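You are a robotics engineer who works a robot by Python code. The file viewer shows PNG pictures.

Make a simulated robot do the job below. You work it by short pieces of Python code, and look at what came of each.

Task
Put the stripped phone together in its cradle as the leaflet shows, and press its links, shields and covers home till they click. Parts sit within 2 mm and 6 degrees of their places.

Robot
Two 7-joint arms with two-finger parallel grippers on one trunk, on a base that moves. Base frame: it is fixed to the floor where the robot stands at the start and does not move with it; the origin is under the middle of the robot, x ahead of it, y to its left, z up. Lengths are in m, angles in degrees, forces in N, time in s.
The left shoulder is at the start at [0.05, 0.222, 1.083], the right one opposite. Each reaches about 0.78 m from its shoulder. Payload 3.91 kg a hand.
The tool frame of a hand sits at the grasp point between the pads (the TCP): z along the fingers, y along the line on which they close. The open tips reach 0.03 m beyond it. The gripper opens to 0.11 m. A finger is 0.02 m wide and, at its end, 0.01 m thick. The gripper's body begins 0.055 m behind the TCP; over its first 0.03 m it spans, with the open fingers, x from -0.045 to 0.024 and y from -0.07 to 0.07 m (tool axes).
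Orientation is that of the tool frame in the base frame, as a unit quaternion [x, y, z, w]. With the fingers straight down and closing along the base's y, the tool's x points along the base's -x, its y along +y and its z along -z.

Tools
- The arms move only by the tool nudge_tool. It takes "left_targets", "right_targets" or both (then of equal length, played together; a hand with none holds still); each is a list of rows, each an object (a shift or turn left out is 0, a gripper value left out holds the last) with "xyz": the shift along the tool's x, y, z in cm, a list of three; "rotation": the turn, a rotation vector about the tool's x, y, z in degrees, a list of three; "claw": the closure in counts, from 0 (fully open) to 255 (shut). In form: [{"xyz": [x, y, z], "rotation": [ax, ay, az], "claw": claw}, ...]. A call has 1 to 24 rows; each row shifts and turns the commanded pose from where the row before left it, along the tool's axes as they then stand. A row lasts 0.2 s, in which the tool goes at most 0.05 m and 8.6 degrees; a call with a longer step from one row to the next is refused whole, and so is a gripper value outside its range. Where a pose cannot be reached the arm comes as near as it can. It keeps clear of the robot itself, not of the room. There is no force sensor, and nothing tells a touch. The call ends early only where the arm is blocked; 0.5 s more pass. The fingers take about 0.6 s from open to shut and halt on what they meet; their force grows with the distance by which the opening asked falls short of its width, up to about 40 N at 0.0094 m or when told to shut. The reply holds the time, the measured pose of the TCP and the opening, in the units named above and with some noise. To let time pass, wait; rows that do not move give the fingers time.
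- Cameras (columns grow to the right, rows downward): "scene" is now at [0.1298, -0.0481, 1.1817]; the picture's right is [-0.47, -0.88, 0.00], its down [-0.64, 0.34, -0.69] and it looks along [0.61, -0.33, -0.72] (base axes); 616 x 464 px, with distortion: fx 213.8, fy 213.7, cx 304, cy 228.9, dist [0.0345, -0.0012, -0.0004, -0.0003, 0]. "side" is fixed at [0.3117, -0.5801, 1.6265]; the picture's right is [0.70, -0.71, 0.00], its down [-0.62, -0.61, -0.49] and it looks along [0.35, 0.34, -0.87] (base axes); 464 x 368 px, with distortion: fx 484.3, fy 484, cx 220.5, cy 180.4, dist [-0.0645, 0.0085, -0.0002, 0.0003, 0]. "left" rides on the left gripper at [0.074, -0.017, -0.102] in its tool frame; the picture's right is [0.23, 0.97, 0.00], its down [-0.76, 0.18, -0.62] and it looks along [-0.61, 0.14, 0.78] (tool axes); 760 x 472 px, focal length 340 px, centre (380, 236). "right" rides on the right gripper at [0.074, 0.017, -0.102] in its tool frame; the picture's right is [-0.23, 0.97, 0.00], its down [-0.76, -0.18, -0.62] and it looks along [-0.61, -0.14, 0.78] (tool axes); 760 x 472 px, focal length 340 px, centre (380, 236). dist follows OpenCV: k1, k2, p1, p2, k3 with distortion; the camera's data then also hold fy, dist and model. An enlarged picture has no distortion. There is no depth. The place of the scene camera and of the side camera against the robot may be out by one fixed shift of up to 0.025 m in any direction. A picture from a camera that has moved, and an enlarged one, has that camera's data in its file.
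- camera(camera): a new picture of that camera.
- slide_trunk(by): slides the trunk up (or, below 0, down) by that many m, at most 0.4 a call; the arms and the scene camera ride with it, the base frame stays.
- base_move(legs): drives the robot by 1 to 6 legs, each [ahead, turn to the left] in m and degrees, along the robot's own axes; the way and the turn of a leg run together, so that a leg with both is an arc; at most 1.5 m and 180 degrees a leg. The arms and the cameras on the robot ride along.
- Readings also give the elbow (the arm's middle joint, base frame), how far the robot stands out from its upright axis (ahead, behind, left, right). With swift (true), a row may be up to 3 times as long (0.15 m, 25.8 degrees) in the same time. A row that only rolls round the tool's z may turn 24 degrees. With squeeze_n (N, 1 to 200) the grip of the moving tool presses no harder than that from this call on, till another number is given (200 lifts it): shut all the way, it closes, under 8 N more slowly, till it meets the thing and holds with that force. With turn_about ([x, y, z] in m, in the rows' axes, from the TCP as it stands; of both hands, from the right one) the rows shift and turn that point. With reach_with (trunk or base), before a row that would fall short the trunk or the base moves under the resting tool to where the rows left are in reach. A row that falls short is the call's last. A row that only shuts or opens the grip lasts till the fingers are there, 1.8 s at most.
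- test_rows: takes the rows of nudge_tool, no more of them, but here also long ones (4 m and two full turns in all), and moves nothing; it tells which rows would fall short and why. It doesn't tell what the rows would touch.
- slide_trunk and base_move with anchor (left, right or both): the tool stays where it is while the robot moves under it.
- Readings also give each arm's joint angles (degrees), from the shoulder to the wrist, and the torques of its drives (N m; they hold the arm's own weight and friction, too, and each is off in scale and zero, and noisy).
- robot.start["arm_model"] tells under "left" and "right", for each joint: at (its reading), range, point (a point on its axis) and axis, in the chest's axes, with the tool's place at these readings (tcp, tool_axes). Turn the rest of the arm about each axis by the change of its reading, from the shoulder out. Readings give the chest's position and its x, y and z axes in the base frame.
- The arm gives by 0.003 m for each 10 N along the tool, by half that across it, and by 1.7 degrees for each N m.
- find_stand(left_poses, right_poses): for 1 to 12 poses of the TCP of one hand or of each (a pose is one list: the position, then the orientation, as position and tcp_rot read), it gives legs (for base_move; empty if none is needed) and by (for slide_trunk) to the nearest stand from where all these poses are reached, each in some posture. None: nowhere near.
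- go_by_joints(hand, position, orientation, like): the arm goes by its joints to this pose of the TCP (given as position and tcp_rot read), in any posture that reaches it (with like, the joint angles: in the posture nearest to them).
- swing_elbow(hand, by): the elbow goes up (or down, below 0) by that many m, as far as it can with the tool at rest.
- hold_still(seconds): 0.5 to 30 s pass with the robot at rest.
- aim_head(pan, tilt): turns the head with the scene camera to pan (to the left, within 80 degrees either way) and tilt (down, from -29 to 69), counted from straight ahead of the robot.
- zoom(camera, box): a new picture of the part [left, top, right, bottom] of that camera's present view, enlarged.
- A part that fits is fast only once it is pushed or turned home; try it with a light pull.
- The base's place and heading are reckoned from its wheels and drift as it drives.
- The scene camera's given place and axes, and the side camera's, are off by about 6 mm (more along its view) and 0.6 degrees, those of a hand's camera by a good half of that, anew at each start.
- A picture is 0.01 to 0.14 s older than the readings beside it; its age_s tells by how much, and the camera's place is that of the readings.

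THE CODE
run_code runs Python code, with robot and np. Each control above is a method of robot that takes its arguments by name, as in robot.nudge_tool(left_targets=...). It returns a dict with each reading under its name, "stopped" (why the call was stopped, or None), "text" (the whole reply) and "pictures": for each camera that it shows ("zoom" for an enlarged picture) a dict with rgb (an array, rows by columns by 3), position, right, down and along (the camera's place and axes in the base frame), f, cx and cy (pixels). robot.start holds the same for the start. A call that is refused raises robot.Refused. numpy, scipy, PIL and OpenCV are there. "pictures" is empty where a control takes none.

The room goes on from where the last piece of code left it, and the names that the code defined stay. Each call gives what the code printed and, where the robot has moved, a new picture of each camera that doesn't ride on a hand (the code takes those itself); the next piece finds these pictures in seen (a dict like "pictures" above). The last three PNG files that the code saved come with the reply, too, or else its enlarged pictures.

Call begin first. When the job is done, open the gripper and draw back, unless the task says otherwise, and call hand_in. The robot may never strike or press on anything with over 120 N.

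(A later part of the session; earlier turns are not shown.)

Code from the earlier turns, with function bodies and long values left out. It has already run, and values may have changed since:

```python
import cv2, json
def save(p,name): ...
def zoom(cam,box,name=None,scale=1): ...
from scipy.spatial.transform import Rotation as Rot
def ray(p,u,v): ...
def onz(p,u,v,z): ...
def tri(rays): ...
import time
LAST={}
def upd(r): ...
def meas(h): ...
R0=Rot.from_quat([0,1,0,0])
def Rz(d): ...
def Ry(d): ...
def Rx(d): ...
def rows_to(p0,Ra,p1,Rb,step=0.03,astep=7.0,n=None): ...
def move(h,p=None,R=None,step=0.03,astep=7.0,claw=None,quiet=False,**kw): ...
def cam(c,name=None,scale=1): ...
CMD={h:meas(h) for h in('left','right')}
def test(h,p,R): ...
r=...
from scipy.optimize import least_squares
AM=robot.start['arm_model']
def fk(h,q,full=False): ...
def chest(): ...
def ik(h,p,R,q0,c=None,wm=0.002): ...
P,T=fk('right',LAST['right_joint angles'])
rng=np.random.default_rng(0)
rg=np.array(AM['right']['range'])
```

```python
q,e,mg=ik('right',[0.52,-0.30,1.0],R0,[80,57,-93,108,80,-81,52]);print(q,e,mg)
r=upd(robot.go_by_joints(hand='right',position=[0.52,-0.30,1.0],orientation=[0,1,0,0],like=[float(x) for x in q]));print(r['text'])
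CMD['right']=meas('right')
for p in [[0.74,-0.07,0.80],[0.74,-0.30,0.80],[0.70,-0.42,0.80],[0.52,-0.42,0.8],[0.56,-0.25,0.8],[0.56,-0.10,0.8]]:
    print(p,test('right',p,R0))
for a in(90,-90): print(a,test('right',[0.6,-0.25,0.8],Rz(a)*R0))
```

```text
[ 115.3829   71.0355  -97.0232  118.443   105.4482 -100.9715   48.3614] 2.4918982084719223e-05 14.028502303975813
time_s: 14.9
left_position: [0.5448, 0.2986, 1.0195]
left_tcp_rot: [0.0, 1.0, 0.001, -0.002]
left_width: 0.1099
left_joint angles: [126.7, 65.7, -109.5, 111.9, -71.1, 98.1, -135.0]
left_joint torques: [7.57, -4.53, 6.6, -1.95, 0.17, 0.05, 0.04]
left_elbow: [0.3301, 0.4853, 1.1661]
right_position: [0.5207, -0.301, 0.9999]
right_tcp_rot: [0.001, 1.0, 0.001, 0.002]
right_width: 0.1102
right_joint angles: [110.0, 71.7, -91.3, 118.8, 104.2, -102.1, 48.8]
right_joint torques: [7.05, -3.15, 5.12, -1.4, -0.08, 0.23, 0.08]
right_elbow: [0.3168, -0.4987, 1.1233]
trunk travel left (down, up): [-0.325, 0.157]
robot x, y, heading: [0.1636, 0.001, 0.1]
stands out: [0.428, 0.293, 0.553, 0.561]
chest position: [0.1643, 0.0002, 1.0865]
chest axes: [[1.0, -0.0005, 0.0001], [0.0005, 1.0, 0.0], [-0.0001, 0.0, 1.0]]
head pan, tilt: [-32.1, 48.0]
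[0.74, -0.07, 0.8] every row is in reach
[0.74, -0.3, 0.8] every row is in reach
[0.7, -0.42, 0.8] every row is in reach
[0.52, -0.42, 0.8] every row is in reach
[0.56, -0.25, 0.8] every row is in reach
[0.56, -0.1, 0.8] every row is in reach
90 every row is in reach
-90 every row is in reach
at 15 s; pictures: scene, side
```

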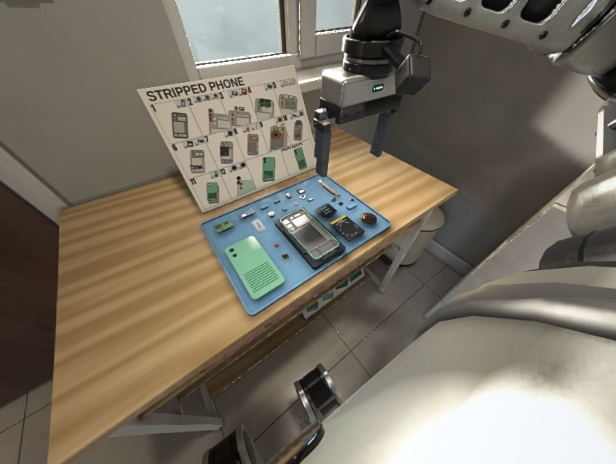

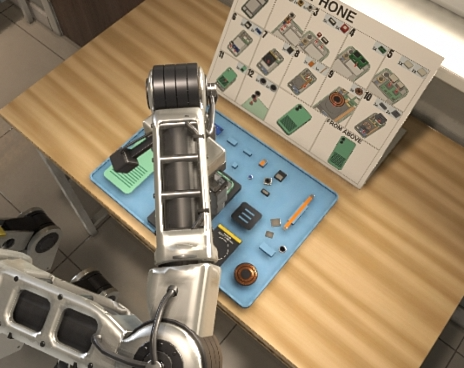

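```python
CMD['right']=(np.array([0.52,-0.30,1.0]),R0)
r=move('right',[0.57,-0.25,0.88],R0)
print(r['right_joint angles'],r['chest position'])
P1=cam('right','a.png',1.5)
print(P1['position'])
```

```text
right at [ 0.5714 -0.2504  0.8794] err mm [ 1.4 -0.4 -0.6] rot err [0.1146 0.     0.    ] w 0.1102 t 16.5
[96.3, 59.2, -100.5, 112.7, 91.1, -84.1, 53.1] [0.1647, -0.0008, 1.0833]
[ 0.4947 -0.2347  0.9816]
at 17 s; pictures: scene, side, a.png
```

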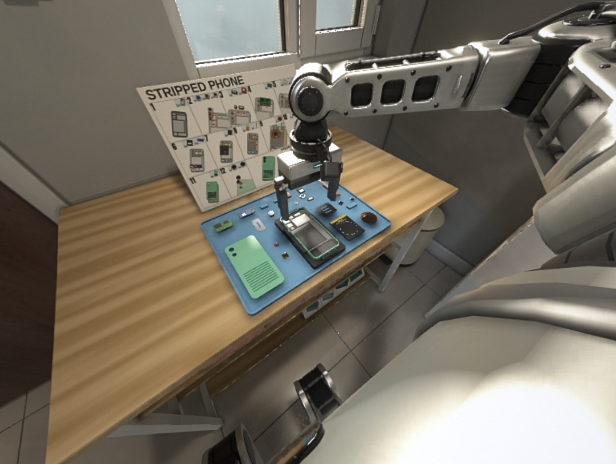

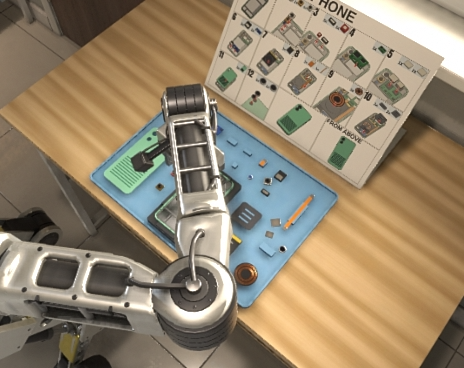

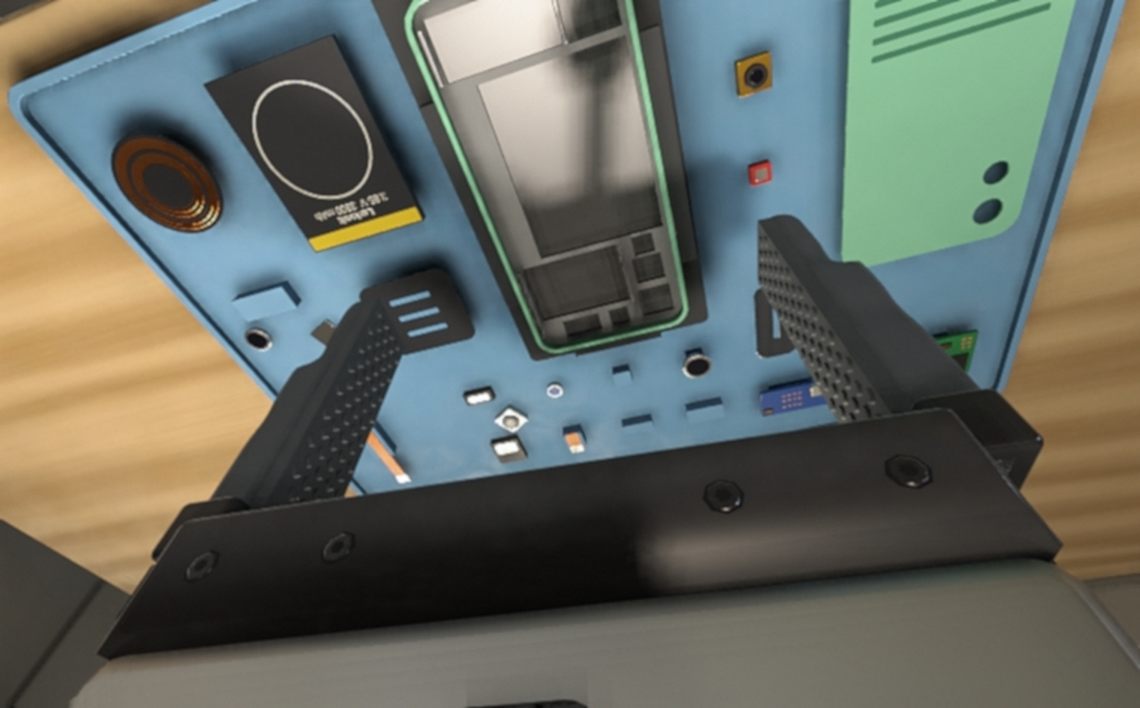

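```python
CORR={'right':(np.zeros(3),np.zeros(3)),'left':(np.zeros(3),np.zeros(3))}
def campose(p):
    R=np.c_[p['right'],p['down'],p['along']]
    U,_,Vt=np.linalg.svd(R);return np.array(p['position'],float),U@Vt
def fix(p,c):
    # apply mount correction (in camera frame)
    o,R=campose(p)
    q=dict(p);q['raw']=(o,R)
    if c in CORR:
        t,w=CORR[c];o=o+R@t;R=R@Rot.from_rotvec(w).as_matrix()
    q['position']=o;q['right'],q['down'],q['along']=R.T
    return q
def proj(p,X):
    X=np.asarray(X,float);o,R=campose(p);c=(X-o)@R
    x=c[...,0]/c[...,2];y=c[...,1]/c[...,2]
    if p.get('dist') is not None and np.any(p['dist']):
        k1,k2,p1,p2,k3=p['dist'];r2=x*x+y*y;s=1+k1*r2+k2*r2*r2
        x,y=x*s+2*p1*x*y+p2*(r2+2*x*x),y*s+p1*(r2+2*y*y)+2*p2*x*y
    return np.stack([p['cx']+p['f']*x,p['cy']+p.get('fy',p['f'])*y],-1)
t0=time.time()
z=zoom('right',[340,150,467,229],'a.png',1.5);print(time.time()-t0,{k:(v if k!='rgb' else v.shape) for k,v in z.items()})
z=zoom('right',[340,150,400,210]);print({k:(v if k!='rgb' else v.shape) for k,v in z.items()})
z=zoom('right',[700,400,760,472]);print({k:(v if k!='rgb' else v.shape) for k,v in z.items()})
print({k:(v if k!='rgb' else v.shape) for k,v in P1.items()})
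```

```text
2.365079402923584 {'position': array([ 0.4947, -0.2347,  0.9816]), 'right': array([ 0.2259,  0.9742, -0.0002]), 'down': array([ 0.7629, -0.1768,  0.6219]), 'along': array([ 0.6058, -0.1406, -0.7831]), 'f': 2028.2, 'cx': 239.6, 'cy': 513.8, 'age_s': 0.11, 'rgb': (472, 760, 3)}
{'position': array([ 0.4947, -0.2347,  0.9816]), 'right': array([ 0.2259,  0.9742, -0.0002]), 'down': array([ 0.7629, -0.1768,  0.6219]), 'along': array([ 0.6058, -0.1406, -0.7831]), 'f': 2670.4, 'cx': 458.7, 'cy': 676.5, 'age_s': 0.11, 'rgb': (472, 760, 3)}
{'position': array([ 0.4947, -0.2347,  0.9816]), 'right': array([ 0.2259,  0.9742, -0.0002]), 'down': array([ 0.7629, -0.1768,  0.6219]), 'along': array([ 0.6058, -0.1406, -0.7831]), 'f': 2225.4, 'cx': -1731.1, 'cy': -1075.1, 'age_s': 0.11, 'rgb': (472, 760, 3)}
{'position': array([ 0.4947, -0.2347,  0.9816]), 'right': array([ 0.2259,  0.9742, -0.0002]), 'down': array([ 0.7629, -0.1768,  0.6219]), 'along': array([ 0.6058, -0.1406, -0.7831]), 'f': 339.5, 'cx': 380.0, 'cy': 236.0, 'age_s': 0.11, 'rgb': (472, 760, 3)}
at 17 s; pictures: a.png
```

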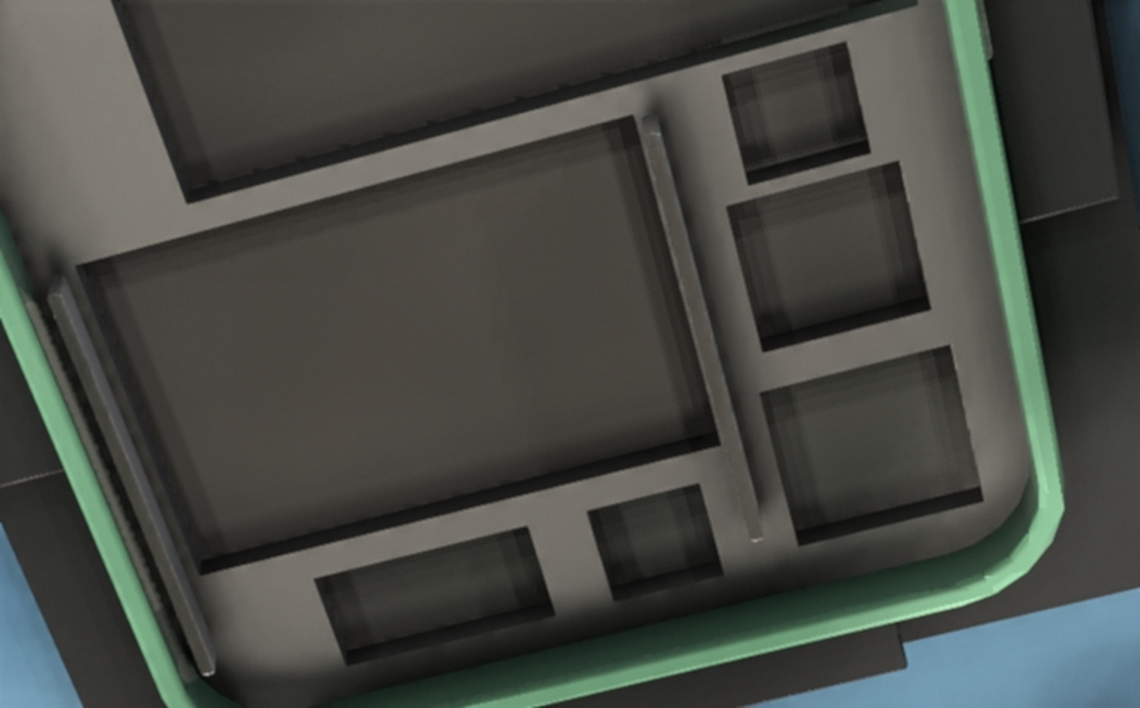

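```python
SIZE={'right':(760,472),'left':(760,472),'scene':(616,464),'side':(464,368)}
def look(c):
    return fix(robot.camera(camera=c)['pictures'][c],c)
def zbox(c,box):
    return fix(robot.zoom(camera=c,box=[float(b) for b in box])['pictures']['zoom'],c)
def tiles(c,base,X,mag=6,margin=4):
    W,H=SIZE[c];uv=proj(base,X).reshape(-1,2)
    l,t=np.maximum(uv.min(0)-margin,0);r,b=np.minimum(uv.max(0)+margin,[W,H])
    tw,th=W/mag,H/mag
    nx=max(1,int(np.ceil((r-l-2)/(tw-2))));ny=max(1,int(np.ceil((b-t-2)/(th-2))))
    xs=np.linspace(l,r-tw,nx) if nx>1 else [(l+r-tw)/2]; ys=np.linspace(t,b-th,ny) if ny>1 else [(t+b-th)/2]
    out=[]
    for y in ys:
        for x in xs:
            x=min(max(x,0),W-tw);y=min(max(y,0),H-th)
            out.append(zbox(c,[x,y,x+tw,y+th]))
    return out
class Plane:
    # picture: up = local +x (ahead), left = local +y
    def __init__(s,cen,z,size,res,yaw=0):
        s.c=np.array([cen[0],cen[1],z],float);s.res=res;s.yaw=yaw
        s.ex=Rz(yaw).apply([1,0,0]);s.ey=Rz(yaw).apply([0,1,0])
        size=np.broadcast_to(size,2);s.h=int(round(size[0]/res));s.w=int(round(size[1]/res))
    def X(s,u,v):
        u=np.asarray(u,float);v=np.asarray(v,float)
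        return s.c-((u-(s.w-1)/2)*s.res)[...,None]*s.ey-((v-(s.h-1)/2)*s.res)[...,None]*s.ex
    def uv(s,X):
        d=np.asarray(X)-s.c
        return np.stack([(s.w-1)/2-d@s.ey/s.res,(s.h-1)/2-d@s.ex/s.res],-1)
    def corners(s): return s.X([0,s.w,0,s.w],[0,0,s.h,s.h])
    def warp(s,pics):
        u,v=np.meshgrid(np.arange(s.w),np.arange(s.h));X=s.X(u,v)
        out=np.zeros((s.h,s.w,3),np.uint8);best=np.zeros((s.h,s.w))
        for p in pics:
            uv=(proj(p,X)-PIX).astype(np.float32);H,W=p['rgb'].shape[:2]
            m=np.minimum(np.minimum(uv[...,0],W-1-uv[...,0]),np.minimum(uv[...,1],H-1-uv[...,1]))
            m=np.where(m>0,m+p['f']*10,0)
            im=cv2.remap(p['rgb'],uv[...,0],uv[...,1],cv2.INTER_CUBIC)
            k=m>best;out[k]=im[k];best[k]=m[k]
        return out
PIX=0.5
r=move('right',[0.68,-0.25,0.93],Ry(12)*R0)
B=look('right');save(B,'b.png')
pl=Plane([0.63,-0.245],0.765,[0.33,0.44],0.00035)
T=tiles('right',B,pl.corners(),mag=2.5);print(len(T))
save(pl.warp([B]+T),'a.png')
```

```text
right at [ 0.6797 -0.2482  0.9309] err mm [-0.3  1.8  0.9] rot err [-0.102  0.06   0.126] w 0.1102 t 18.0
6
at 18 s; pictures: scene, side, b.png, a.png
```

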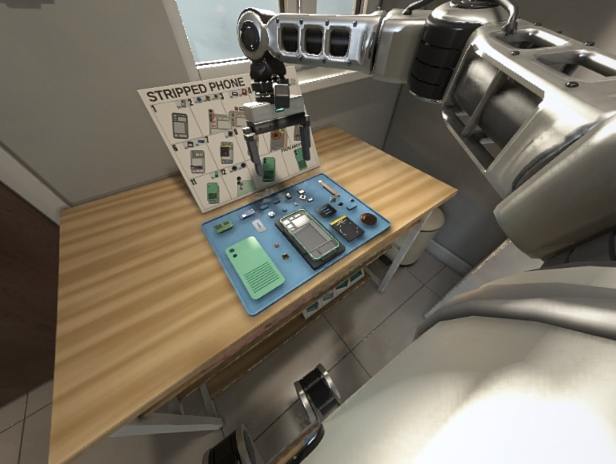

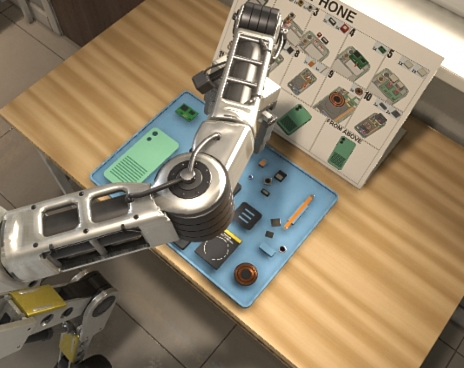

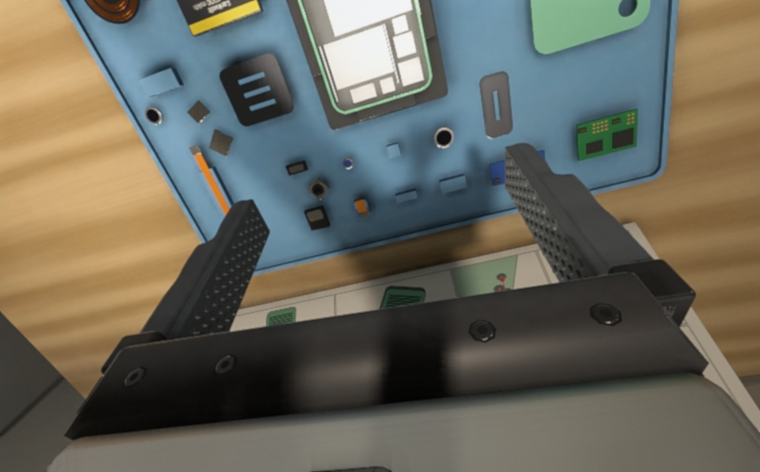

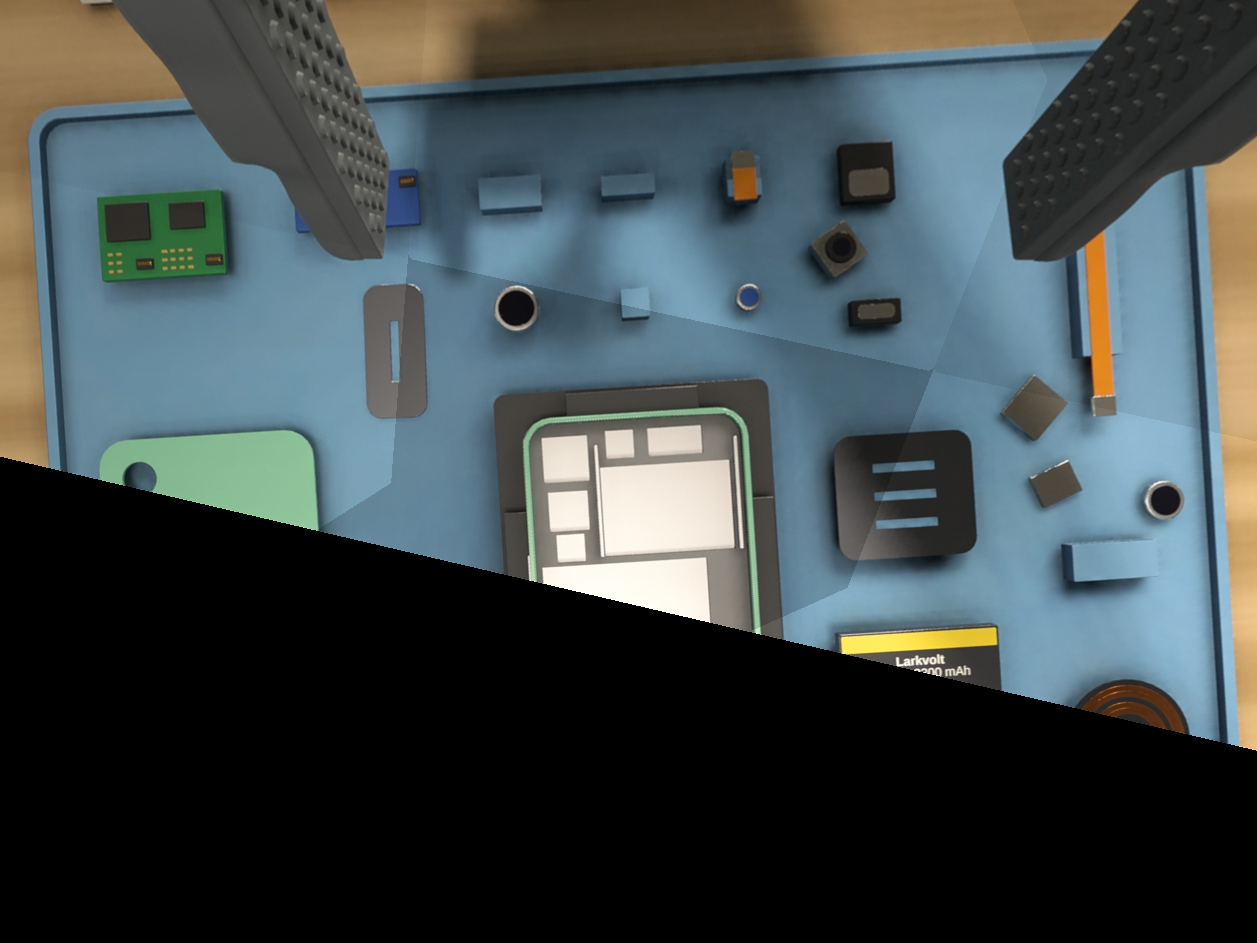

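```python
FEAT={'ringA':pl.X(517,308),'blue':pl.X(748,297),'ringB':pl.X(1163,499),'bat':onz(P1,312/1.5,138/1.5,0.765),'red':onz(P1,761/1.5,173/1.5,0.765),'gold':onz(P1,755/1.5,76/1.5,0.765)}
print(FEAT)
def visible(base,X,c='right',m=14):
    u,v=proj(base,X)
    return 20<u<740 and m<v<300
def patch(c,base,X,size=0.03,res=0.0001,mag=6,yaw=0):
    pl=Plane(X,X[2],size,res,yaw);T=tiles(c,base,pl.corners(),mag=mag,margin=0)
    return pl,pl.warp(T),T
def one(c,base,X,mag=6):
    W,H=SIZE[c];u,v=proj(base,X);tw,th=W/mag,H/mag
    x=min(max(u-tw/2,0),W-tw);y=min(max(v-th/2,0),H-th)
    return zbox(c,[x,y,x+tw,y+th])
VIEWS=[]
def calview(p,R):
    move('right',p,R);upd(robot.hold_still(seconds=0.5))
    B=look('right');V={'cmd':CMD['right'],'meas':meas('right'),'B':B,'z':{},'q':LAST['right_joint angles']}
    for k,X in FEAT.items():
        if visible(B,X): V['z'][k]=one('right',B,X,mag=3 if k=='bat' else 6)
    VIEWS.append(V)
for p,R in [([0.58,-0.25,0.92],R0),([0.64,-0.25,0.86],R0),([0.60,-0.33,0.87],R0),([0.60,-0.25,0.88],Rz(45)*R0),([0.60,-0.27,0.88],Rz(90)*R0),([0.60,-0.25,0.88],Rz(-45)*R0),([0.60,-0.25,0.88],Rz(-90)*R0),([0.58,-0.25,0.90],Ry(20)*R0),([0.57,-0.25,0.88],Ry(-12)*R0),([0.60,-0.25,0.88],Rx(15)*R0),([0.60,-0.25,0.88],Rx(-15)*R0)]:
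    calview(p,R)
rows=[]
for V in VIEWS:
    row=[]
    for k,X in FEAT.items():
        s=0.06 if k=='bat' else 0.03
        row.append(Plane(X,X[2],s,s/120).warp([V['z'][k]]) if k in V['z'] else np.zeros((120,120,3),np.uint8))
    rows.append(np.vstack(row))
save(np.hstack(rows),'a.png')
for V in VIEWS:
    p,R=V['cmd'];o,Rc=V['B']['raw']
    print(R.inv().apply(o-p)*1000,np.degrees((R.inv()*Rot.from_matrix(Rc)).as_rotvec()),' | ',V['meas'][1].inv().apply(o-V['meas'][0])*1000,np.degrees((V['meas'][1].inv()*Rot.from_matrix(Rc)).as_rotvec()))
```

```text
{'ringA': array([ 0.6871, -0.2061,  0.765 ]), 'blue': array([ 0.6909, -0.287 ,  0.765 ]), 'ringB': array([ 0.6202, -0.4323,  0.765 ]), 'bat': array([ 0.5294, -0.3504,  0.765 ]), 'red': array([ 0.5852, -0.1727,  0.765 ]), 'gold': array([ 0.5471, -0.1749,  0.765 ])}
right at [ 0.5803 -0.2489  0.9199] err mm [ 0.3  1.1 -0.1] rot err [ 0.2292 -0.1146  0.1146] w 0.1102 t 19.2
right at [ 0.6392 -0.2505  0.8602] err mm [-0.8 -0.5  0.2] rot err [-0.1146  0.1146  0.2292] w 0.1102 t 20.8
right at [ 0.6    -0.3288  0.8699] err mm [ 0.   1.2 -0.1] rot err [ 0.     -0.2292  0.2292] w 0.1102 t 22.4
right at [ 0.601  -0.2504  0.8795] err mm [ 1.  -0.4 -0.5] rot err [-0.062  -0.1498  0.178 ] w 0.1102 t 24.6
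right at [ 0.6    -0.269   0.8803] err mm [0.  1.  0.3] rot err [ 0.1621 -0.1621  0.    ] w 0.1102 t 26.9
right at [ 0.6013 -0.2512  0.8812] err mm [ 1.3 -1.2  1.2] rot err [-0.0438 -0.1058 -0.0282] w 0.1102 t 31.8
right at [ 0.6001 -0.2487  0.8801] err mm [0.1 1.3 0.1] rot err [-0.1621 -0.     -0.    ] w 0.1102 t 34.0
right at [ 0.582  -0.2499  0.9   ] err mm [2.  0.1 0. ] rot err [-0.0731 -0.3028  0.2457] w 0.1102 t 37.7
right at [ 0.5715 -0.2494  0.8797] err mm [ 1.5  0.6 -0.3] rot err [-0.24 -0.06  0.09] w 0.1102 t 39.5
right at [ 0.5999 -0.2498  0.8792] err mm [-0.1  0.2 -0.8] rot err [ 0.1741 -0.2273 -0.0299] w 0.1102 t 41.8
right at [ 0.6019 -0.2511  0.8803] err mm [ 1.9 -1.1  0.3] rot err [-0.0605  0.      0.    ] w 0.1102 t 43.9
[  75.9   15.9 -103.4] [-27.5272 -34.3273  98.6738]  |  [  75.8658   17.3664 -103.6317] [-27.3396 -34.5568  98.6967]
[  76.7   15.7 -102.7] [-27.524  -34.5688  98.6543]  |  [  75.8676   16.2518 -102.2   ] [-27.4978 -34.6069  98.7629]
[  75.1   17.3 -102.6] [-27.4653 -34.712   98.5873]  |  [  74.9617   16.4448 -102.7831] [-27.4182 -34.5723  98.7557]
[  74.8826   19.8697 -101.4   ] [-27.3199 -34.7347  98.8016]  |  [  75.3423   20.64   -101.8808] [-27.4512 -34.6518  98.7614]
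[  74.7   18.7 -101.7] [-27.3871 -34.7228  98.6965]  |  [  75.9      18.4128 -101.5525] [-27.5012 -34.5873  98.7574]
[  72.832    16.4049 -102.9   ] [-27.5695 -34.5135  98.756 ]  |  [  74.3095   16.783  -101.9619] [-27.2907 -34.5457  98.6814]
[  74.9   16.9 -101.8] [-27.6031 -34.6465  98.4536]  |  [  73.2197   16.8636 -102.1355] [-27.4079 -34.4584  98.6735]
[  74.1966   17.5    -101.2281] [-27.6002 -34.7703  98.7579]  |  [  75.6823   17.6    -100.9235] [-27.4317 -34.6344  98.7859]
[  73.4738   18.3    -100.6761] [-27.1491 -34.697   98.6426]  |  [  75.0613   17.4422 -101.4194] [-27.44   -34.4705  98.7951]
[  75.7      16.328  -101.1196] [-27.7044 -34.3443  98.8114]  |  [  75.4879   16.2974 -101.8866] [-27.3732 -34.3373  98.8085]
[  74.5      17.161  -101.7072] [-27.3489 -34.4901  98.6279]  |  [  76.5      18.1314 -101.5111] [-27.3114 -34.5345  98.6081]
at 44 s; pictures: scene, side, a.png
```

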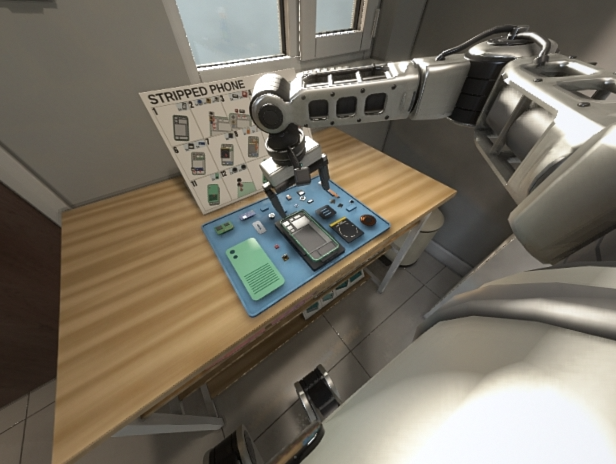

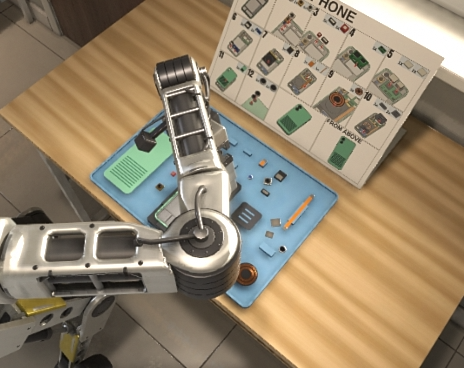

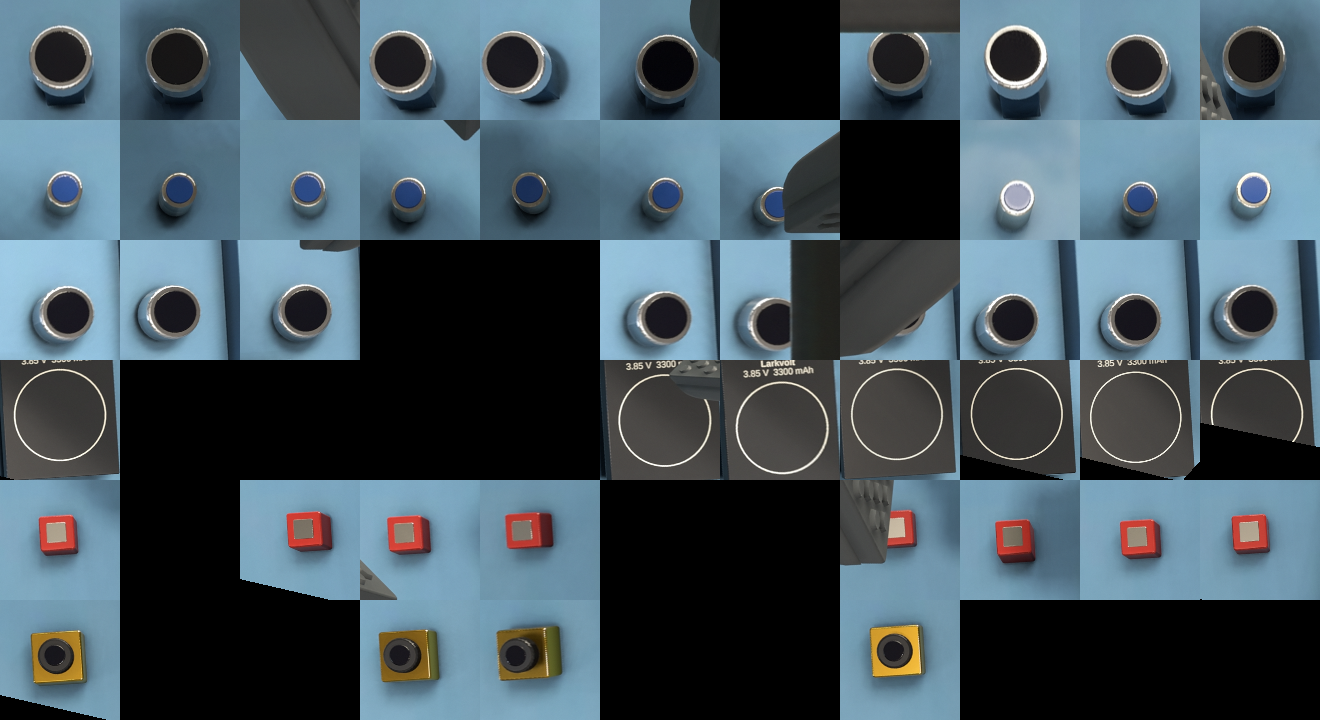

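```python
from scipy import ndimage as ndi
def circ_fit(g,c,r,dr,mode,n=90):
    # g float image; mode +1: brighter outward, -1 darker outward, 0 ridge
    c=np.array(c,float)
    for it in range(3):
        a=np.linspace(0,2*np.pi,n,endpoint=False);rs=np.arange(r-dr,r+dr,0.25)
        S=ndi.map_coordinates(g,[c[1]+np.outer(np.sin(a),rs),c[0]+np.outer(np.cos(a),rs)],order=1)
        S=ndi.gaussian_filter1d(S,4,axis=1,order=0 if mode==0 else 1)*(mode or 1)
        k=S.argmax(1);P=c+rs[k][:,None]*np.c_[np.cos(a),np.sin(a)]
        s=least_squares(lambda x:np.hypot(*(P-x[:2]).T)-x[2],np.r_[c,r],loss='cauchy',f_scale=0.7)
        c,r=s.x[:2],s.x[2];dr=max(dr*0.6,4)
    return c,r,np.mean(np.abs(s.fun)<1.2)
def circ_find(g,r,mode):
    gs=ndi.gaussian_filter(g,1.5);n=int(r+6);y,x=np.mgrid[-n:n+1,-n:n+1];d=np.hypot(x,y)
    if mode==0: k=np.exp(-(d-r)**2/8)-0.5*np.exp(-(d-r)**2/32)
    else: k=mode*(d-r)*np.exp(-(d-r)**2/8)/np.maximum(d,1)
    k-=k.mean()
    s=cv2.filter2D(gs.astype(np.float32),-1,k.astype(np.float32),borderType=cv2.BORDER_REPLICATE)
    v,u=np.unravel_index(s.argmax(),s.shape);return np.array([u,v],float)
def detect(k,z,X):
    size=0.06 if k=='bat' else 0.03;res=0.00015 if k=='bat' else 0.0001
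    pl=Plane(X,X[2],size,res);im=pl.warp([z]).astype(float)
    if k in('ringA','ringB'):
        g=np.minimum(im.mean(2),110);r=0.0061 if k=='ringA' else 0.0053;mode=1
    elif k=='blue': g=np.minimum(im[...,0],130);r=0.0033;mode=1
    elif k=='bat': g=im.mean(2);r=0.0226;mode=0
    elif k=='red':
        m=(im[...,0]>1.6*im[...,1])&(im[...,0]>60);m=ndi.binary_closing(m,iterations=2);f=ndi.binary_fill_holes(m)&~m
        f=ndi.binary_opening(f,iterations=3)
        if f.sum()<1000: return None
        v,u=ndi.center_of_mass(f);return pl.X(u,v),np.sqrt(f.sum())*res,1
    else: return None
    c=circ_find(g,r/res,mode);c,rr,qv=circ_fit(g,c,r/res,8,mode)
    return pl.X(*c),rr*res,qv
OBS=[]
for i,V in enumerate(VIEWS):
    for k,z in V['z'].items():
        d=detect(k,z,FEAT[k])
        if d is None: continue
        print(i,k,d[0],round(d[1]*1000,2),round(d[2],2))
        if d[2]>0.7:
            o,Rc=z['raw'];c=(d[0]-o)@Rc;OBS.append((i,k,c[:2]/c[2]))
```

```text
0 ringA [ 0.6879 -0.2063  0.765 ] 6.37 0.79
0 blue [ 0.6884 -0.2882  0.765 ] 3.25 0.81
0 ringB [ 0.617  -0.4343  0.765 ] 5.28 0.83
0 bat [ 0.5319 -0.3504  0.765 ] 22.69 1.0
0 red [ 0.587  -0.1718  0.765 ] 4.88 1
1 ringA [ 0.6873 -0.2055  0.765 ] 6.46 0.99
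1 blue [ 0.6884 -0.2869  0.765 ] 3.39 0.97
1 ringB [ 0.6173 -0.4311  0.765 ] 5.25 0.84
2 ringA [ 0.6794 -0.2048  0.765 ] 6.06 0.46
2 blue [ 0.6885 -0.2889  0.765 ] 3.27 0.81
2 ringB [ 0.6175 -0.4337  0.765 ] 5.26 0.8
2 red [ 0.5879 -0.1735  0.765 ] 4.77 1
3 ringA [ 0.6867 -0.2012  0.765 ] 6.36 0.84
3 blue [ 0.6871 -0.2841  0.765 ] 3.29 0.83
3 red [ 0.5869 -0.1687  0.765 ] 4.82 1
4 ringA [ 0.6865 -0.1993  0.765 ] 6.39 0.9
4 blue [ 0.6885 -0.2843  0.765 ] 3.4 1.0
4 red [ 0.5875 -0.1682  0.765 ] 4.83 1
5 ringA [ 0.6856 -0.2081  0.765 ] 6.47 0.89
5 blue [ 0.687  -0.2885  0.765 ] 3.33 0.86
5 ringB [ 0.6157 -0.4338  0.765 ] 5.24 0.88
5 bat [ 0.5291 -0.3528  0.765 ] 22.74 0.86
6 blue [ 0.6847 -0.2864  0.765 ] 3.27 0.82
6 ringB [ 0.6141 -0.4316  0.765 ] 5.24 0.66
6 bat [ 0.5255 -0.3515  0.765 ] 22.7 1.0
7 ringA [ 0.6874 -0.2058  0.765 ] 6.35 0.78
7 ringB [ 0.618  -0.4324  0.765 ] 5.21 0.5
7 bat [ 0.5322 -0.3489  0.765 ] 22.53 1.0
8 ringA [ 0.6881 -0.2049  0.765 ] 6.23 0.96
8 blue [ 0.6794 -0.2829  0.765 ] 3.27 0.47
8 ringB [ 0.6152 -0.4306  0.765 ] 5.19 0.82
8 bat [ 0.5324 -0.3488  0.765 ] 22.64 1.0
8 red [ 0.586  -0.1708  0.765 ] 4.81 1
9 ringA [ 0.6857 -0.2053  0.765 ] 6.33 0.82
9 blue [ 0.686  -0.2871  0.765 ] 3.24 0.86
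9 ringB [ 0.6153 -0.4312  0.765 ] 5.24 0.79
9 bat [ 0.5308 -0.3483  0.765 ] 22.52 1.0
9 red [ 0.586 -0.172  0.765] 4.8 1
10 ringA [ 0.6879 -0.2047  0.765 ] 6.46 1.0
10 blue [ 0.6883 -0.2855  0.765 ] 3.2 0.99
10 ringB [ 0.6174 -0.4304  0.765 ] 5.23 0.89
10 bat [ 0.5323 -0.349   0.765 ] 22.59 0.64
10 red [ 0.5872 -0.17    0.765 ] 4.83 1
at 44 s; pictures: none, as the robot has not moved
```

```python
keys=['ringA','blue','ringB','bat','red']
TC0=np.array([0.075,0.017,-0.102]);RC0=Rot.from_rotvec(np.radians([-27.4,-34.56,98.73]))
def toolpose(V,src):
    if src=='cmd': return V['cmd']
    if src=='meas': return V['meas']
    o,Rc=V['B']['raw'];R=Rot.from_matrix(Rc)*RC0.inv();c=(o-R.apply(TC0),R)
    if src=='cam': return c
    L=[V['cmd'],V['meas'],c] if src=='all' else [V['meas'],c]
    return np.mean([l[0] for l in L],0),Rot.from_quat([l[1].as_quat() for l in L]).mean()
def ba(src,sp=0.0007,sr=np.radians(0.15),so=0.0003):
    TP=[toolpose(V,src) for V in VIEWS];n=len(VIEWS)
    def f(x,split=False):
        tc=TC0+x[:3];Rc=RC0*Rot.from_rotvec(x[3:6]);P={k:x[6+3*j:9+3*j] for j,k in enumerate(keys)};E=x[6+3*len(keys):].reshape(n,6)
        cams=[]
        for i in range(n):
            R=Rot.from_rotvec(E[i,3:])*TP[i][1];cams.append((TP[i][0]+E[i,:3]+R.apply(tc),(R*Rc).as_matrix()))
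        res=[]
        for i,k,uv in OBS:
            c=(P[k]-cams[i][0])@cams[i][1];res+=list((c[:2]/c[2]-uv)/so)
        if split: return np.array(res),E,P
        return np.r_[res,(E[:,:3]/sp).ravel(),(E[:,3:]/sr).ravel(),x[:3]/0.004,x[3:6]/0.008]
    x0=np.r_[np.zeros(6),np.concatenate([FEAT[k] for k in keys]),np.zeros(6*n)]
    s=least_squares(f,x0,x_scale=0.001)
    res,E,P=f(s.x,True)
    C=np.linalg.inv(s.jac.T@s.jac)
    print(src,'cost',round(2*s.cost,1),'obs rms',res.std().round(2),'E rms',E[:,:3].std(0)*1000,np.degrees(E[:,3:].std(0)))
    print('  tc',(TC0+s.x[:3])*1000,'rot',np.degrees(s.x[3:6]),'sd',np.sqrt(np.diag(C))[:3]*1000,np.degrees(np.sqrt(np.diag(C))[3:6]))
    print('  ',P)
    return s.x,E,P
for src in('cmd','meas','cam','mc','all'): out=ba(src)
```

```text
cmd cost 29.6 obs rms 0.24 E rms [0.538  0.3104 0.4915] [0.0973 0.0665 0.0591]
  tc [  78.1295   18.4645 -102.4155] rot [ 0.1053  0.4829 -0.4282] sd [0.7921 0.6897 1.461 ] [0.1152 0.181  0.2087]
   {'ringA': array([ 0.6842, -0.2015,  0.7642]), 'blue': array([ 0.6902, -0.2848,  0.7577]), 'ringB': array([ 0.6186, -0.4359,  0.7569]), 'bat': array([ 0.5293, -0.347 ,  0.7652]), 'red': array([ 0.5849, -0.1665,  0.7583])}
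meas cost 22.0 obs rms 0.19 E rms [0.433  0.4025 0.5623] [0.0411 0.0465 0.0541]
  tc [  76.7176   18.8891 -101.2682] rot [ 0.1764  0.2664 -0.1174] sd [0.7875 0.6834 1.4585] [0.1155 0.182  0.2101]
   {'ringA': array([ 0.6838, -0.2028,  0.7666]), 'blue': array([ 0.6892, -0.2848,  0.7602]), 'ringB': array([ 0.6178, -0.4328,  0.7595]), 'bat': array([ 0.5306, -0.3448,  0.7678]), 'red': array([ 0.5863, -0.1677,  0.7608])}
cam cost 19.7 obs rms 0.19 E rms [0.3796 0.4194 0.4825] [0.0478 0.0461 0.0502]
  tc [  78.1242   18.1352 -101.4007] rot [ 0.1868  0.217  -0.1734] sd [0.7899 0.6874 1.462 ] [0.1153 0.1816 0.2094]
   {'ringA': array([ 0.6834, -0.203 ,  0.7644]), 'blue': array([ 0.6888, -0.2859,  0.7579]), 'ringB': array([ 0.6168, -0.4354,  0.7573]), 'bat': array([ 0.5286, -0.3466,  0.7659]), 'red': array([ 0.5848, -0.1676,  0.7586])}
mc cost 13.8 obs rms 0.18 E rms [0.2921 0.3139 0.4324] [0.0292 0.0351 0.0436]
  tc [  77.4174   18.5114 -101.3386] rot [ 0.1815  0.2415 -0.1454] sd [0.7887 0.6854 1.4602] [0.1154 0.1818 0.2098]
   {'ringA': array([ 0.6836, -0.2029,  0.7655]), 'blue': array([ 0.689 , -0.2853,  0.7591]), 'ringB': array([ 0.6173, -0.4341,  0.7584]), 'bat': array([ 0.5296, -0.3457,  0.7669]), 'red': array([ 0.5856, -0.1677,  0.7597])}
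all cost 11.2 obs rms 0.18 E rms [0.2221 0.2211 0.3796] [0.037  0.0294 0.0392]
  tc [  77.6521   18.496  -101.7019] rot [ 0.1561  0.3225 -0.2402] sd [0.7898 0.6868 1.4605] [0.1153 0.1815 0.2094]
   {'ringA': array([ 0.6838, -0.2025,  0.7651]), 'blue': array([ 0.6894, -0.2852,  0.7586]), 'ringB': array([ 0.6177, -0.4347,  0.7579]), 'bat': array([ 0.5295, -0.3462,  0.7663]), 'red': array([ 0.5853, -0.1673,  0.7592])}
at 44 s; pictures: none, as the robot has not moved
```

```python
x,E,PF=ba('all')
TC=TC0+x[:3];RC=RC0*Rot.from_rotvec(x[3:6])
def est(h,raw):
    # averaged tool pose
    o,Rc=raw;R=Rot.from_matrix(Rc)*RC0.inv();c=(o-R.apply(TC0),R)
    L=[CMD[h],meas(h),c]
    return np.mean([l[0] for l in L],0),Rot.from_quat([l[1].as_quat() for l in L]).mean()
def setpose(p,o,R):
    q=dict(p);q['position']=np.array(o);q['right'],q['down'],q['along']=R.T;return q
def fix(p,c):
    q=dict(p);q['raw']=campose(p)
    if c=='right':
        tp=est('right',q['raw']);q=setpose(q,tp[0]+tp[1].apply(TC),(tp[1]*RC).as_matrix());q['tool']=tp
    return q
def intool(p): return setpose(p,TC,RC.as_matrix())
def grip(h,claw,**kw):
    r=upd(robot.nudge_tool(**{h+'_targets':[{'claw':int(claw)}]},**kw));print('claw',claw,'w',r[h+'_width'],r['stopped']);return r
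move('right',[0.60,-0.25,0.88],R0)
FI={}
for c in(255,232,200,128,0):
    grip('right',c);upd(robot.hold_still(seconds=0.5));B=look('right');w=LAST['right_width']
    FI[c]=(w,[one('right',intool(B),[0,s*(w/2+0.003),0.024]) for s in((-1,1) if c<210 else (0,))],B)
save(FI[255][1][0],'a.png');save(FI[232][1][0],'b.png');save(np.hstack([p['rgb'] for p in FI[128][1]]),'c.png')
print({c:FI[c][0] for c in FI})
```

```text
all cost 11.2 obs rms 0.18 E rms [0.2221 0.2211 0.3796] [0.037  0.0294 0.0392]
  tc [  77.6521   18.496  -101.7019] rot [ 0.1561  0.3225 -0.2402] sd [0.7898 0.6868 1.4605] [0.1153 0.1815 0.2094]
   {'ringA': array([ 0.6838, -0.2025,  0.7651]), 'blue': array([ 0.6894, -0.2852,  0.7586]), 'ringB': array([ 0.6177, -0.4347,  0.7579]), 'bat': array([ 0.5295, -0.3462,  0.7663]), 'red': array([ 0.5853, -0.1673,  0.7592])}
right at [ 0.6011 -0.2508  0.8786] err mm [ 1.1 -0.8 -1.4] rot err [0.     0.2292 0.    ] w 0.1102 t 45.5
claw 255 w 0.0 None
claw 232 w 0.0098 None
claw 200 w 0.024 None
claw 128 w 0.0551 None
claw 0 w 0.1099 None
{255: 0.0, 232: 0.0098, 200: 0.024, 128: 0.0551, 0: 0.1099}
at 52 s; pictures: scene, side, a.png, b.png, c.png
```

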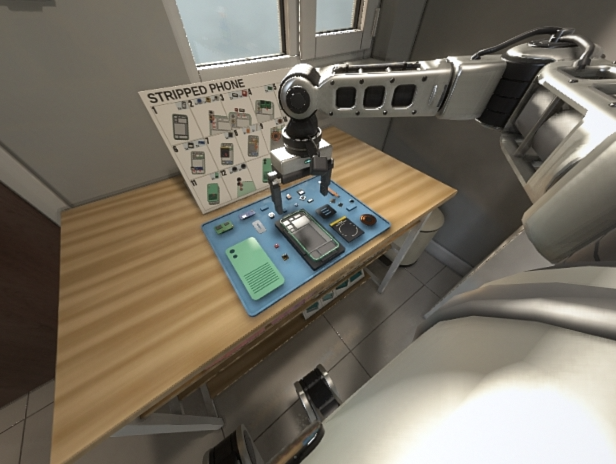

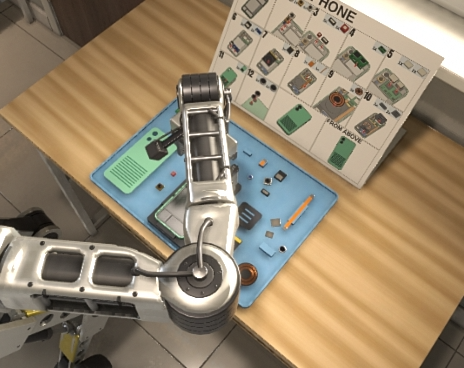

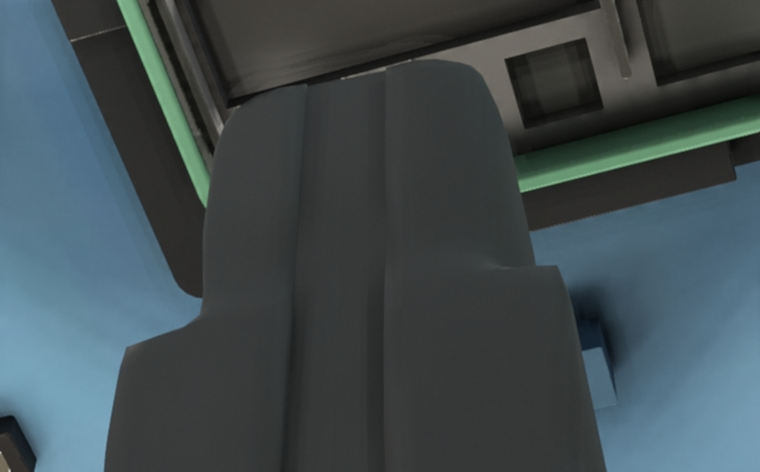

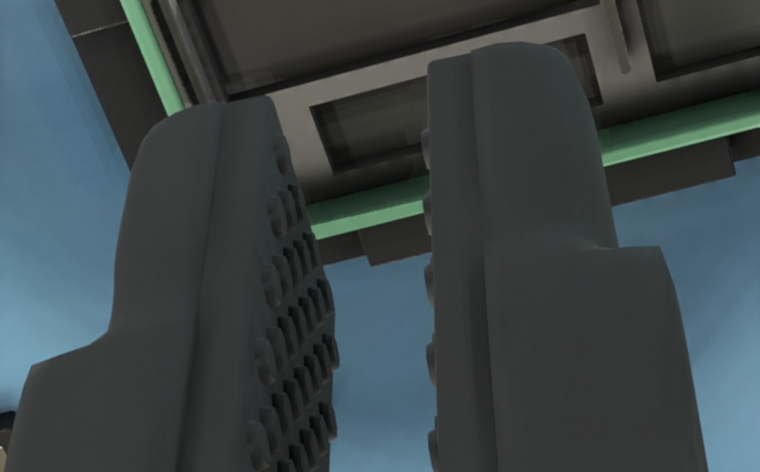

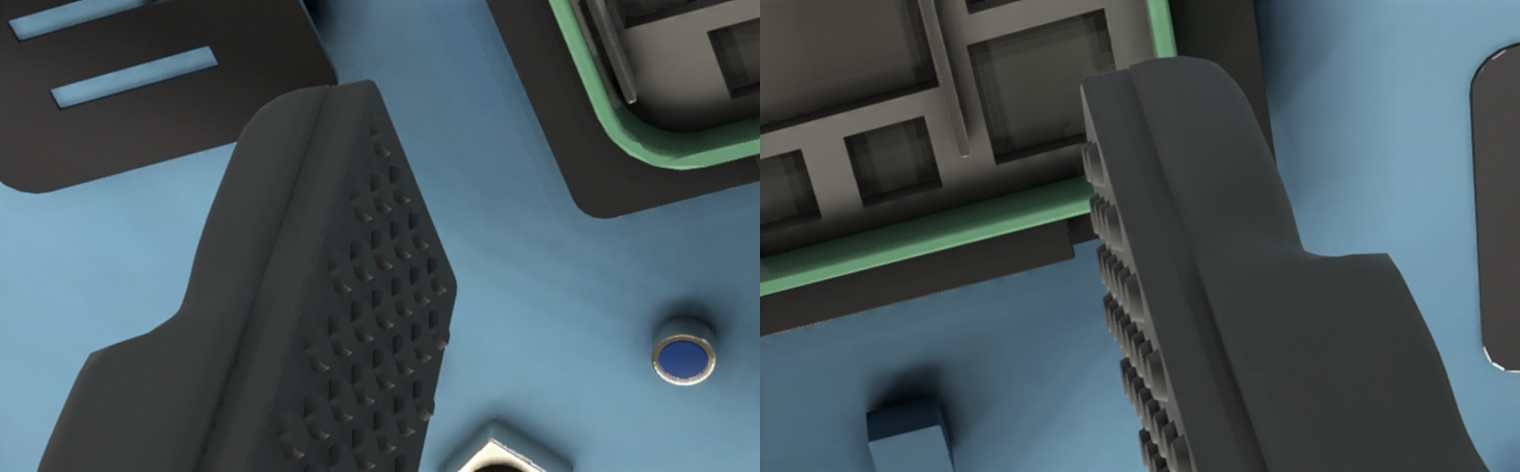

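```python
TL0=np.array([0.074,-0.017,-0.102])
def Rview(theta,az=-90):
    # tool z pointing along azimuth az, pitched down by theta, tool x downward
    t=np.radians(theta);h=Rz(az).apply([1,0,0])
    z=h*np.cos(t)+np.array([0,0,-np.sin(t)]);x=-h*np.sin(t)+np.array([0,0,-np.cos(t)])
    return Rot.from_matrix(np.c_[x,np.cross(z,x),z])
def viewpose(campos,theta,az=-90):
    R=Rview(theta,az);return np.array(campos)-R.apply(TL0),R
rgl=np.array(AM['left']['range'])
for cp,th,az in[([0.60,0.05,0.83],32,-90),([0.60,0.03,0.90],45,-90)]:
    p,R=viewpose(cp,th,az);print(p)
    sols=[]
    for k in range(14):
        q,e,mg=ik('left',p,R,rng.uniform(rgl[:,0],rgl[:,1]))
        if e<0.003 and not any(np.abs(q-s).max()<15 for s in sols):
            sols.append(q);print(np.round(q),round(mg),'elbow',fk('left',q,True)[2][3]+chest()[0])
print(LAST['left_joint angles'])
```

```text
[ 0.617  -0.0757  0.8387]
[ 74.  25. -97.  88. -57.  29. 123.] 48 elbow [0.4819 0.3302 1.0119]
[ 101.   12. -137.   88. -143.  -23. -126.] 10 elbow [0.5064 0.2703 1.1317]
[ 42.  15. -49.  88.  81. -62. -47.] 38 elbow [0.418  0.2864 0.8811]
[ 63.  25. -81.  88. -74.  39. 131.] 41 elbow [0.4649 0.3294 0.9673]
[ 0.617  -0.0945  0.8802]
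[ 79.  19. -89.  88. -80.  46. 150.] 22 elbow [0.497  0.3019 1.0341]
[ 65.  17. -71.  88.  86. -59. -29.] 40 elbow [0.481  0.2915 0.9743]
[  95.   16. -111.   88.  -56.   30.  140.] 32 elbow [0.5051 0.289  1.1086]
[ 117.   -1. -145.   88. -146.  -24. -105.] 2 elbow [0.4865 0.205  1.2123]
[126.3, 65.9, -109.7, 112.3, -71.5, 97.6, -135.0]
at 52 s; pictures: none, as the robot has not moved
```

```python
p,R=viewpose([0.58,0.20,1.02],35)
q,e,mg=ik('left',p,R,[70,25,-90,88,-60,32,125]);print(q,e,mg)
r=upd(robot.go_by_joints(hand='left',position=[float(a) for a in p],orientation=[float(a) for a in R.as_quat()],like=[float(x) for x in q]));print(r['left_joint angles'],r['stopped'],r['left_position'])
CMD['left']=(p,R)
move('left',*viewpose([0.60,0.07,0.84],32))
print(LAST['left_joint angles'],LAST['left_elbow'])
grip('right',232)
move('right',[0.60,-0.25,0.84],R0)
LB=look('left');save(LB,'a.png')
save(one('left',LB,[0.60,-0.25,0.795],4),'b.png')
```

```text
[ 97.2246  52.9691 -91.3789 106.0261 -45.6545  51.3388 129.9667] 1.768138807492968e-05 37.97385848616442
[97.9, 52.8, -91.8, 105.7, -45.1, 51.5, 130.0] None [0.5987, 0.0738, 1.0221]
left at [ 0.6157 -0.0581  0.8481] err mm [-1.3    -2.3851 -0.6038] rot err [-0.1328 -0.0709  0.0393] w 0.1099 t 59.2
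[76.8, 28.5, -98.1, 90.6, -53.7, 29.2, 121.4] [0.4754, 0.3484, 1.0216]
claw 232 w 0.0094 None
right at [ 0.6006 -0.2508  0.8407] err mm [ 0.6 -0.8  0.7] rot err [-0.1146  0.      0.1146] w 0.0094 t 61.0
at 61 s; pictures: scene, side, a.png, b.png
```

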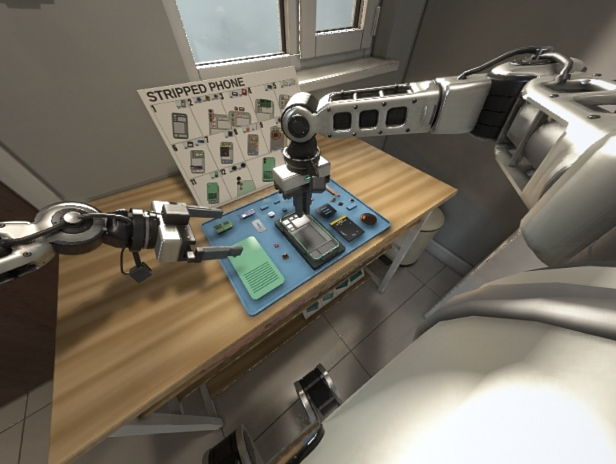

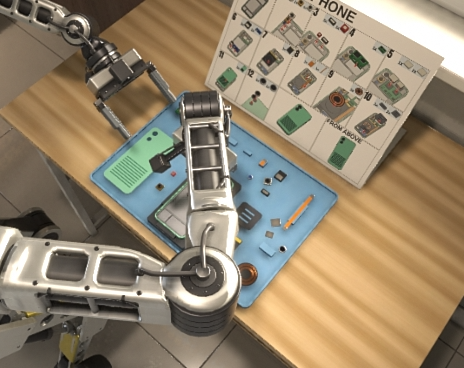

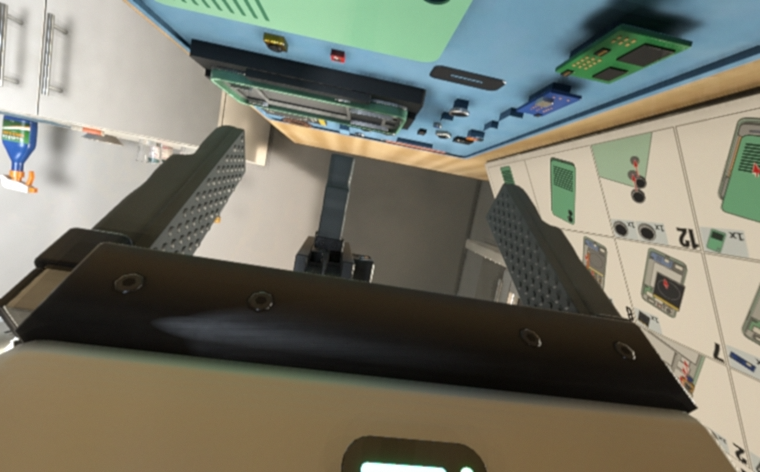

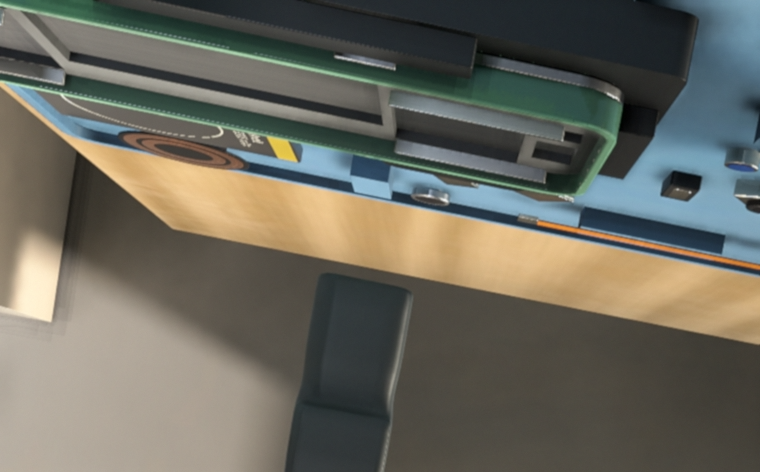

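```python
YAW=3.6
grip('right',0)
move('left',*viewpose([0.60,0.14,0.88],35))
def camto(cp,R,**kw):
    return move('right',np.array(cp)-R.apply(TC),R,**kw)
def snap(cen,z,size,mag=6,c='right'):
    B=look(c);pl=Plane(cen,z,size,0.001,YAW);T=tiles(c,B,pl.corners(),mag=mag,margin=0)
    return {'B':B,'T':T,'c':c}
def allp(V): return [V['B']]+V['T']
def grid(im,pl,step=0.005,org=None,lab=2,alpha=0.35):
    # grid in local mm coordinates relative to org (default plane centre)
    org=pl.c if org is None else np.array([org[0],org[1],pl.c[2]])
    o=im.copy();u0,v0=pl.uv(org);s=step/pl.res
    for i in range(int(-u0/s)-1,int((pl.w-u0)/s)+2):
        u=int(round(u0+i*s));cv2.line(o,(u,0),(u,pl.h),(255,255,0),1)
    for i in range(int(-v0/s)-1,int((pl.h-v0)/s)+2):
        v=int(round(v0+i*s));cv2.line(o,(0,v),(pl.w,v),(255,255,0),1)
    o=cv2.addWeighted(o,alpha,im,1-alpha,0)
    for i in range(int(-u0/s)-1,int((pl.w-u0)/s)+2):
        if i%lab==0: cv2.putText(o,'%g'%round(-i*step*1000,1),(int(u0+i*s)+2,12),0,0.45,(255,0,255),1,cv2.LINE_AA)
    for i in range(int(-v0/s)-1,int((pl.h-v0)/s)+2):
        if i%lab==0: cv2.putText(o,'%g'%round(-i*step*1000,1),(2,int(v0+i*s)-2),0,0.45,(255,0,255),1,cv2.LINE_AA)
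    return o
PC=np.array([0.565,-0.251])
camto([0.60,-0.245,0.96],Rz(YAW)*Ry(25)*R0)
VA=snap([0.605,-0.25],0.77,[0.085,0.085])
camto([0.52,-0.25,0.96],Rz(YAW)*Ry(25)*R0)
VB=snap([0.53,-0.255],0.77,[0.095,0.085])
pa=Plane([0.605,-0.25],0.77,[0.085,0.09],0.00008,YAW);save(pa.warp(allp(VA)),'a.png')
pb=Plane([0.53,-0.255],0.77,[0.095,0.09],0.00008,YAW);save(pb.warp(allp(VB)),'b.png')
print(len(VA['T']),len(VB['T']))
```

```text
claw 0 w 0.1102 None
left at [0.616  0.0153 0.8813] err mm [-1.      1.2982 -0.8125] rot err [ 0.1662 -0.1783  0.1842] w 0.1099 t 63.0
right at [ 0.6282 -0.2626  0.8353] err mm [-0.3029 -0.8607  0.2904] rot err [0.4515 0.2211 0.0566] w 0.1102 t 64.3
right at [ 0.549  -0.2671  0.8348] err mm [ 0.4971 -0.3607 -0.2096] rot err [ 0.1823  0.0758 -0.1202] w 0.1102 t 65.4
6 6
at 65 s; pictures: scene, side, a.png, b.png
```

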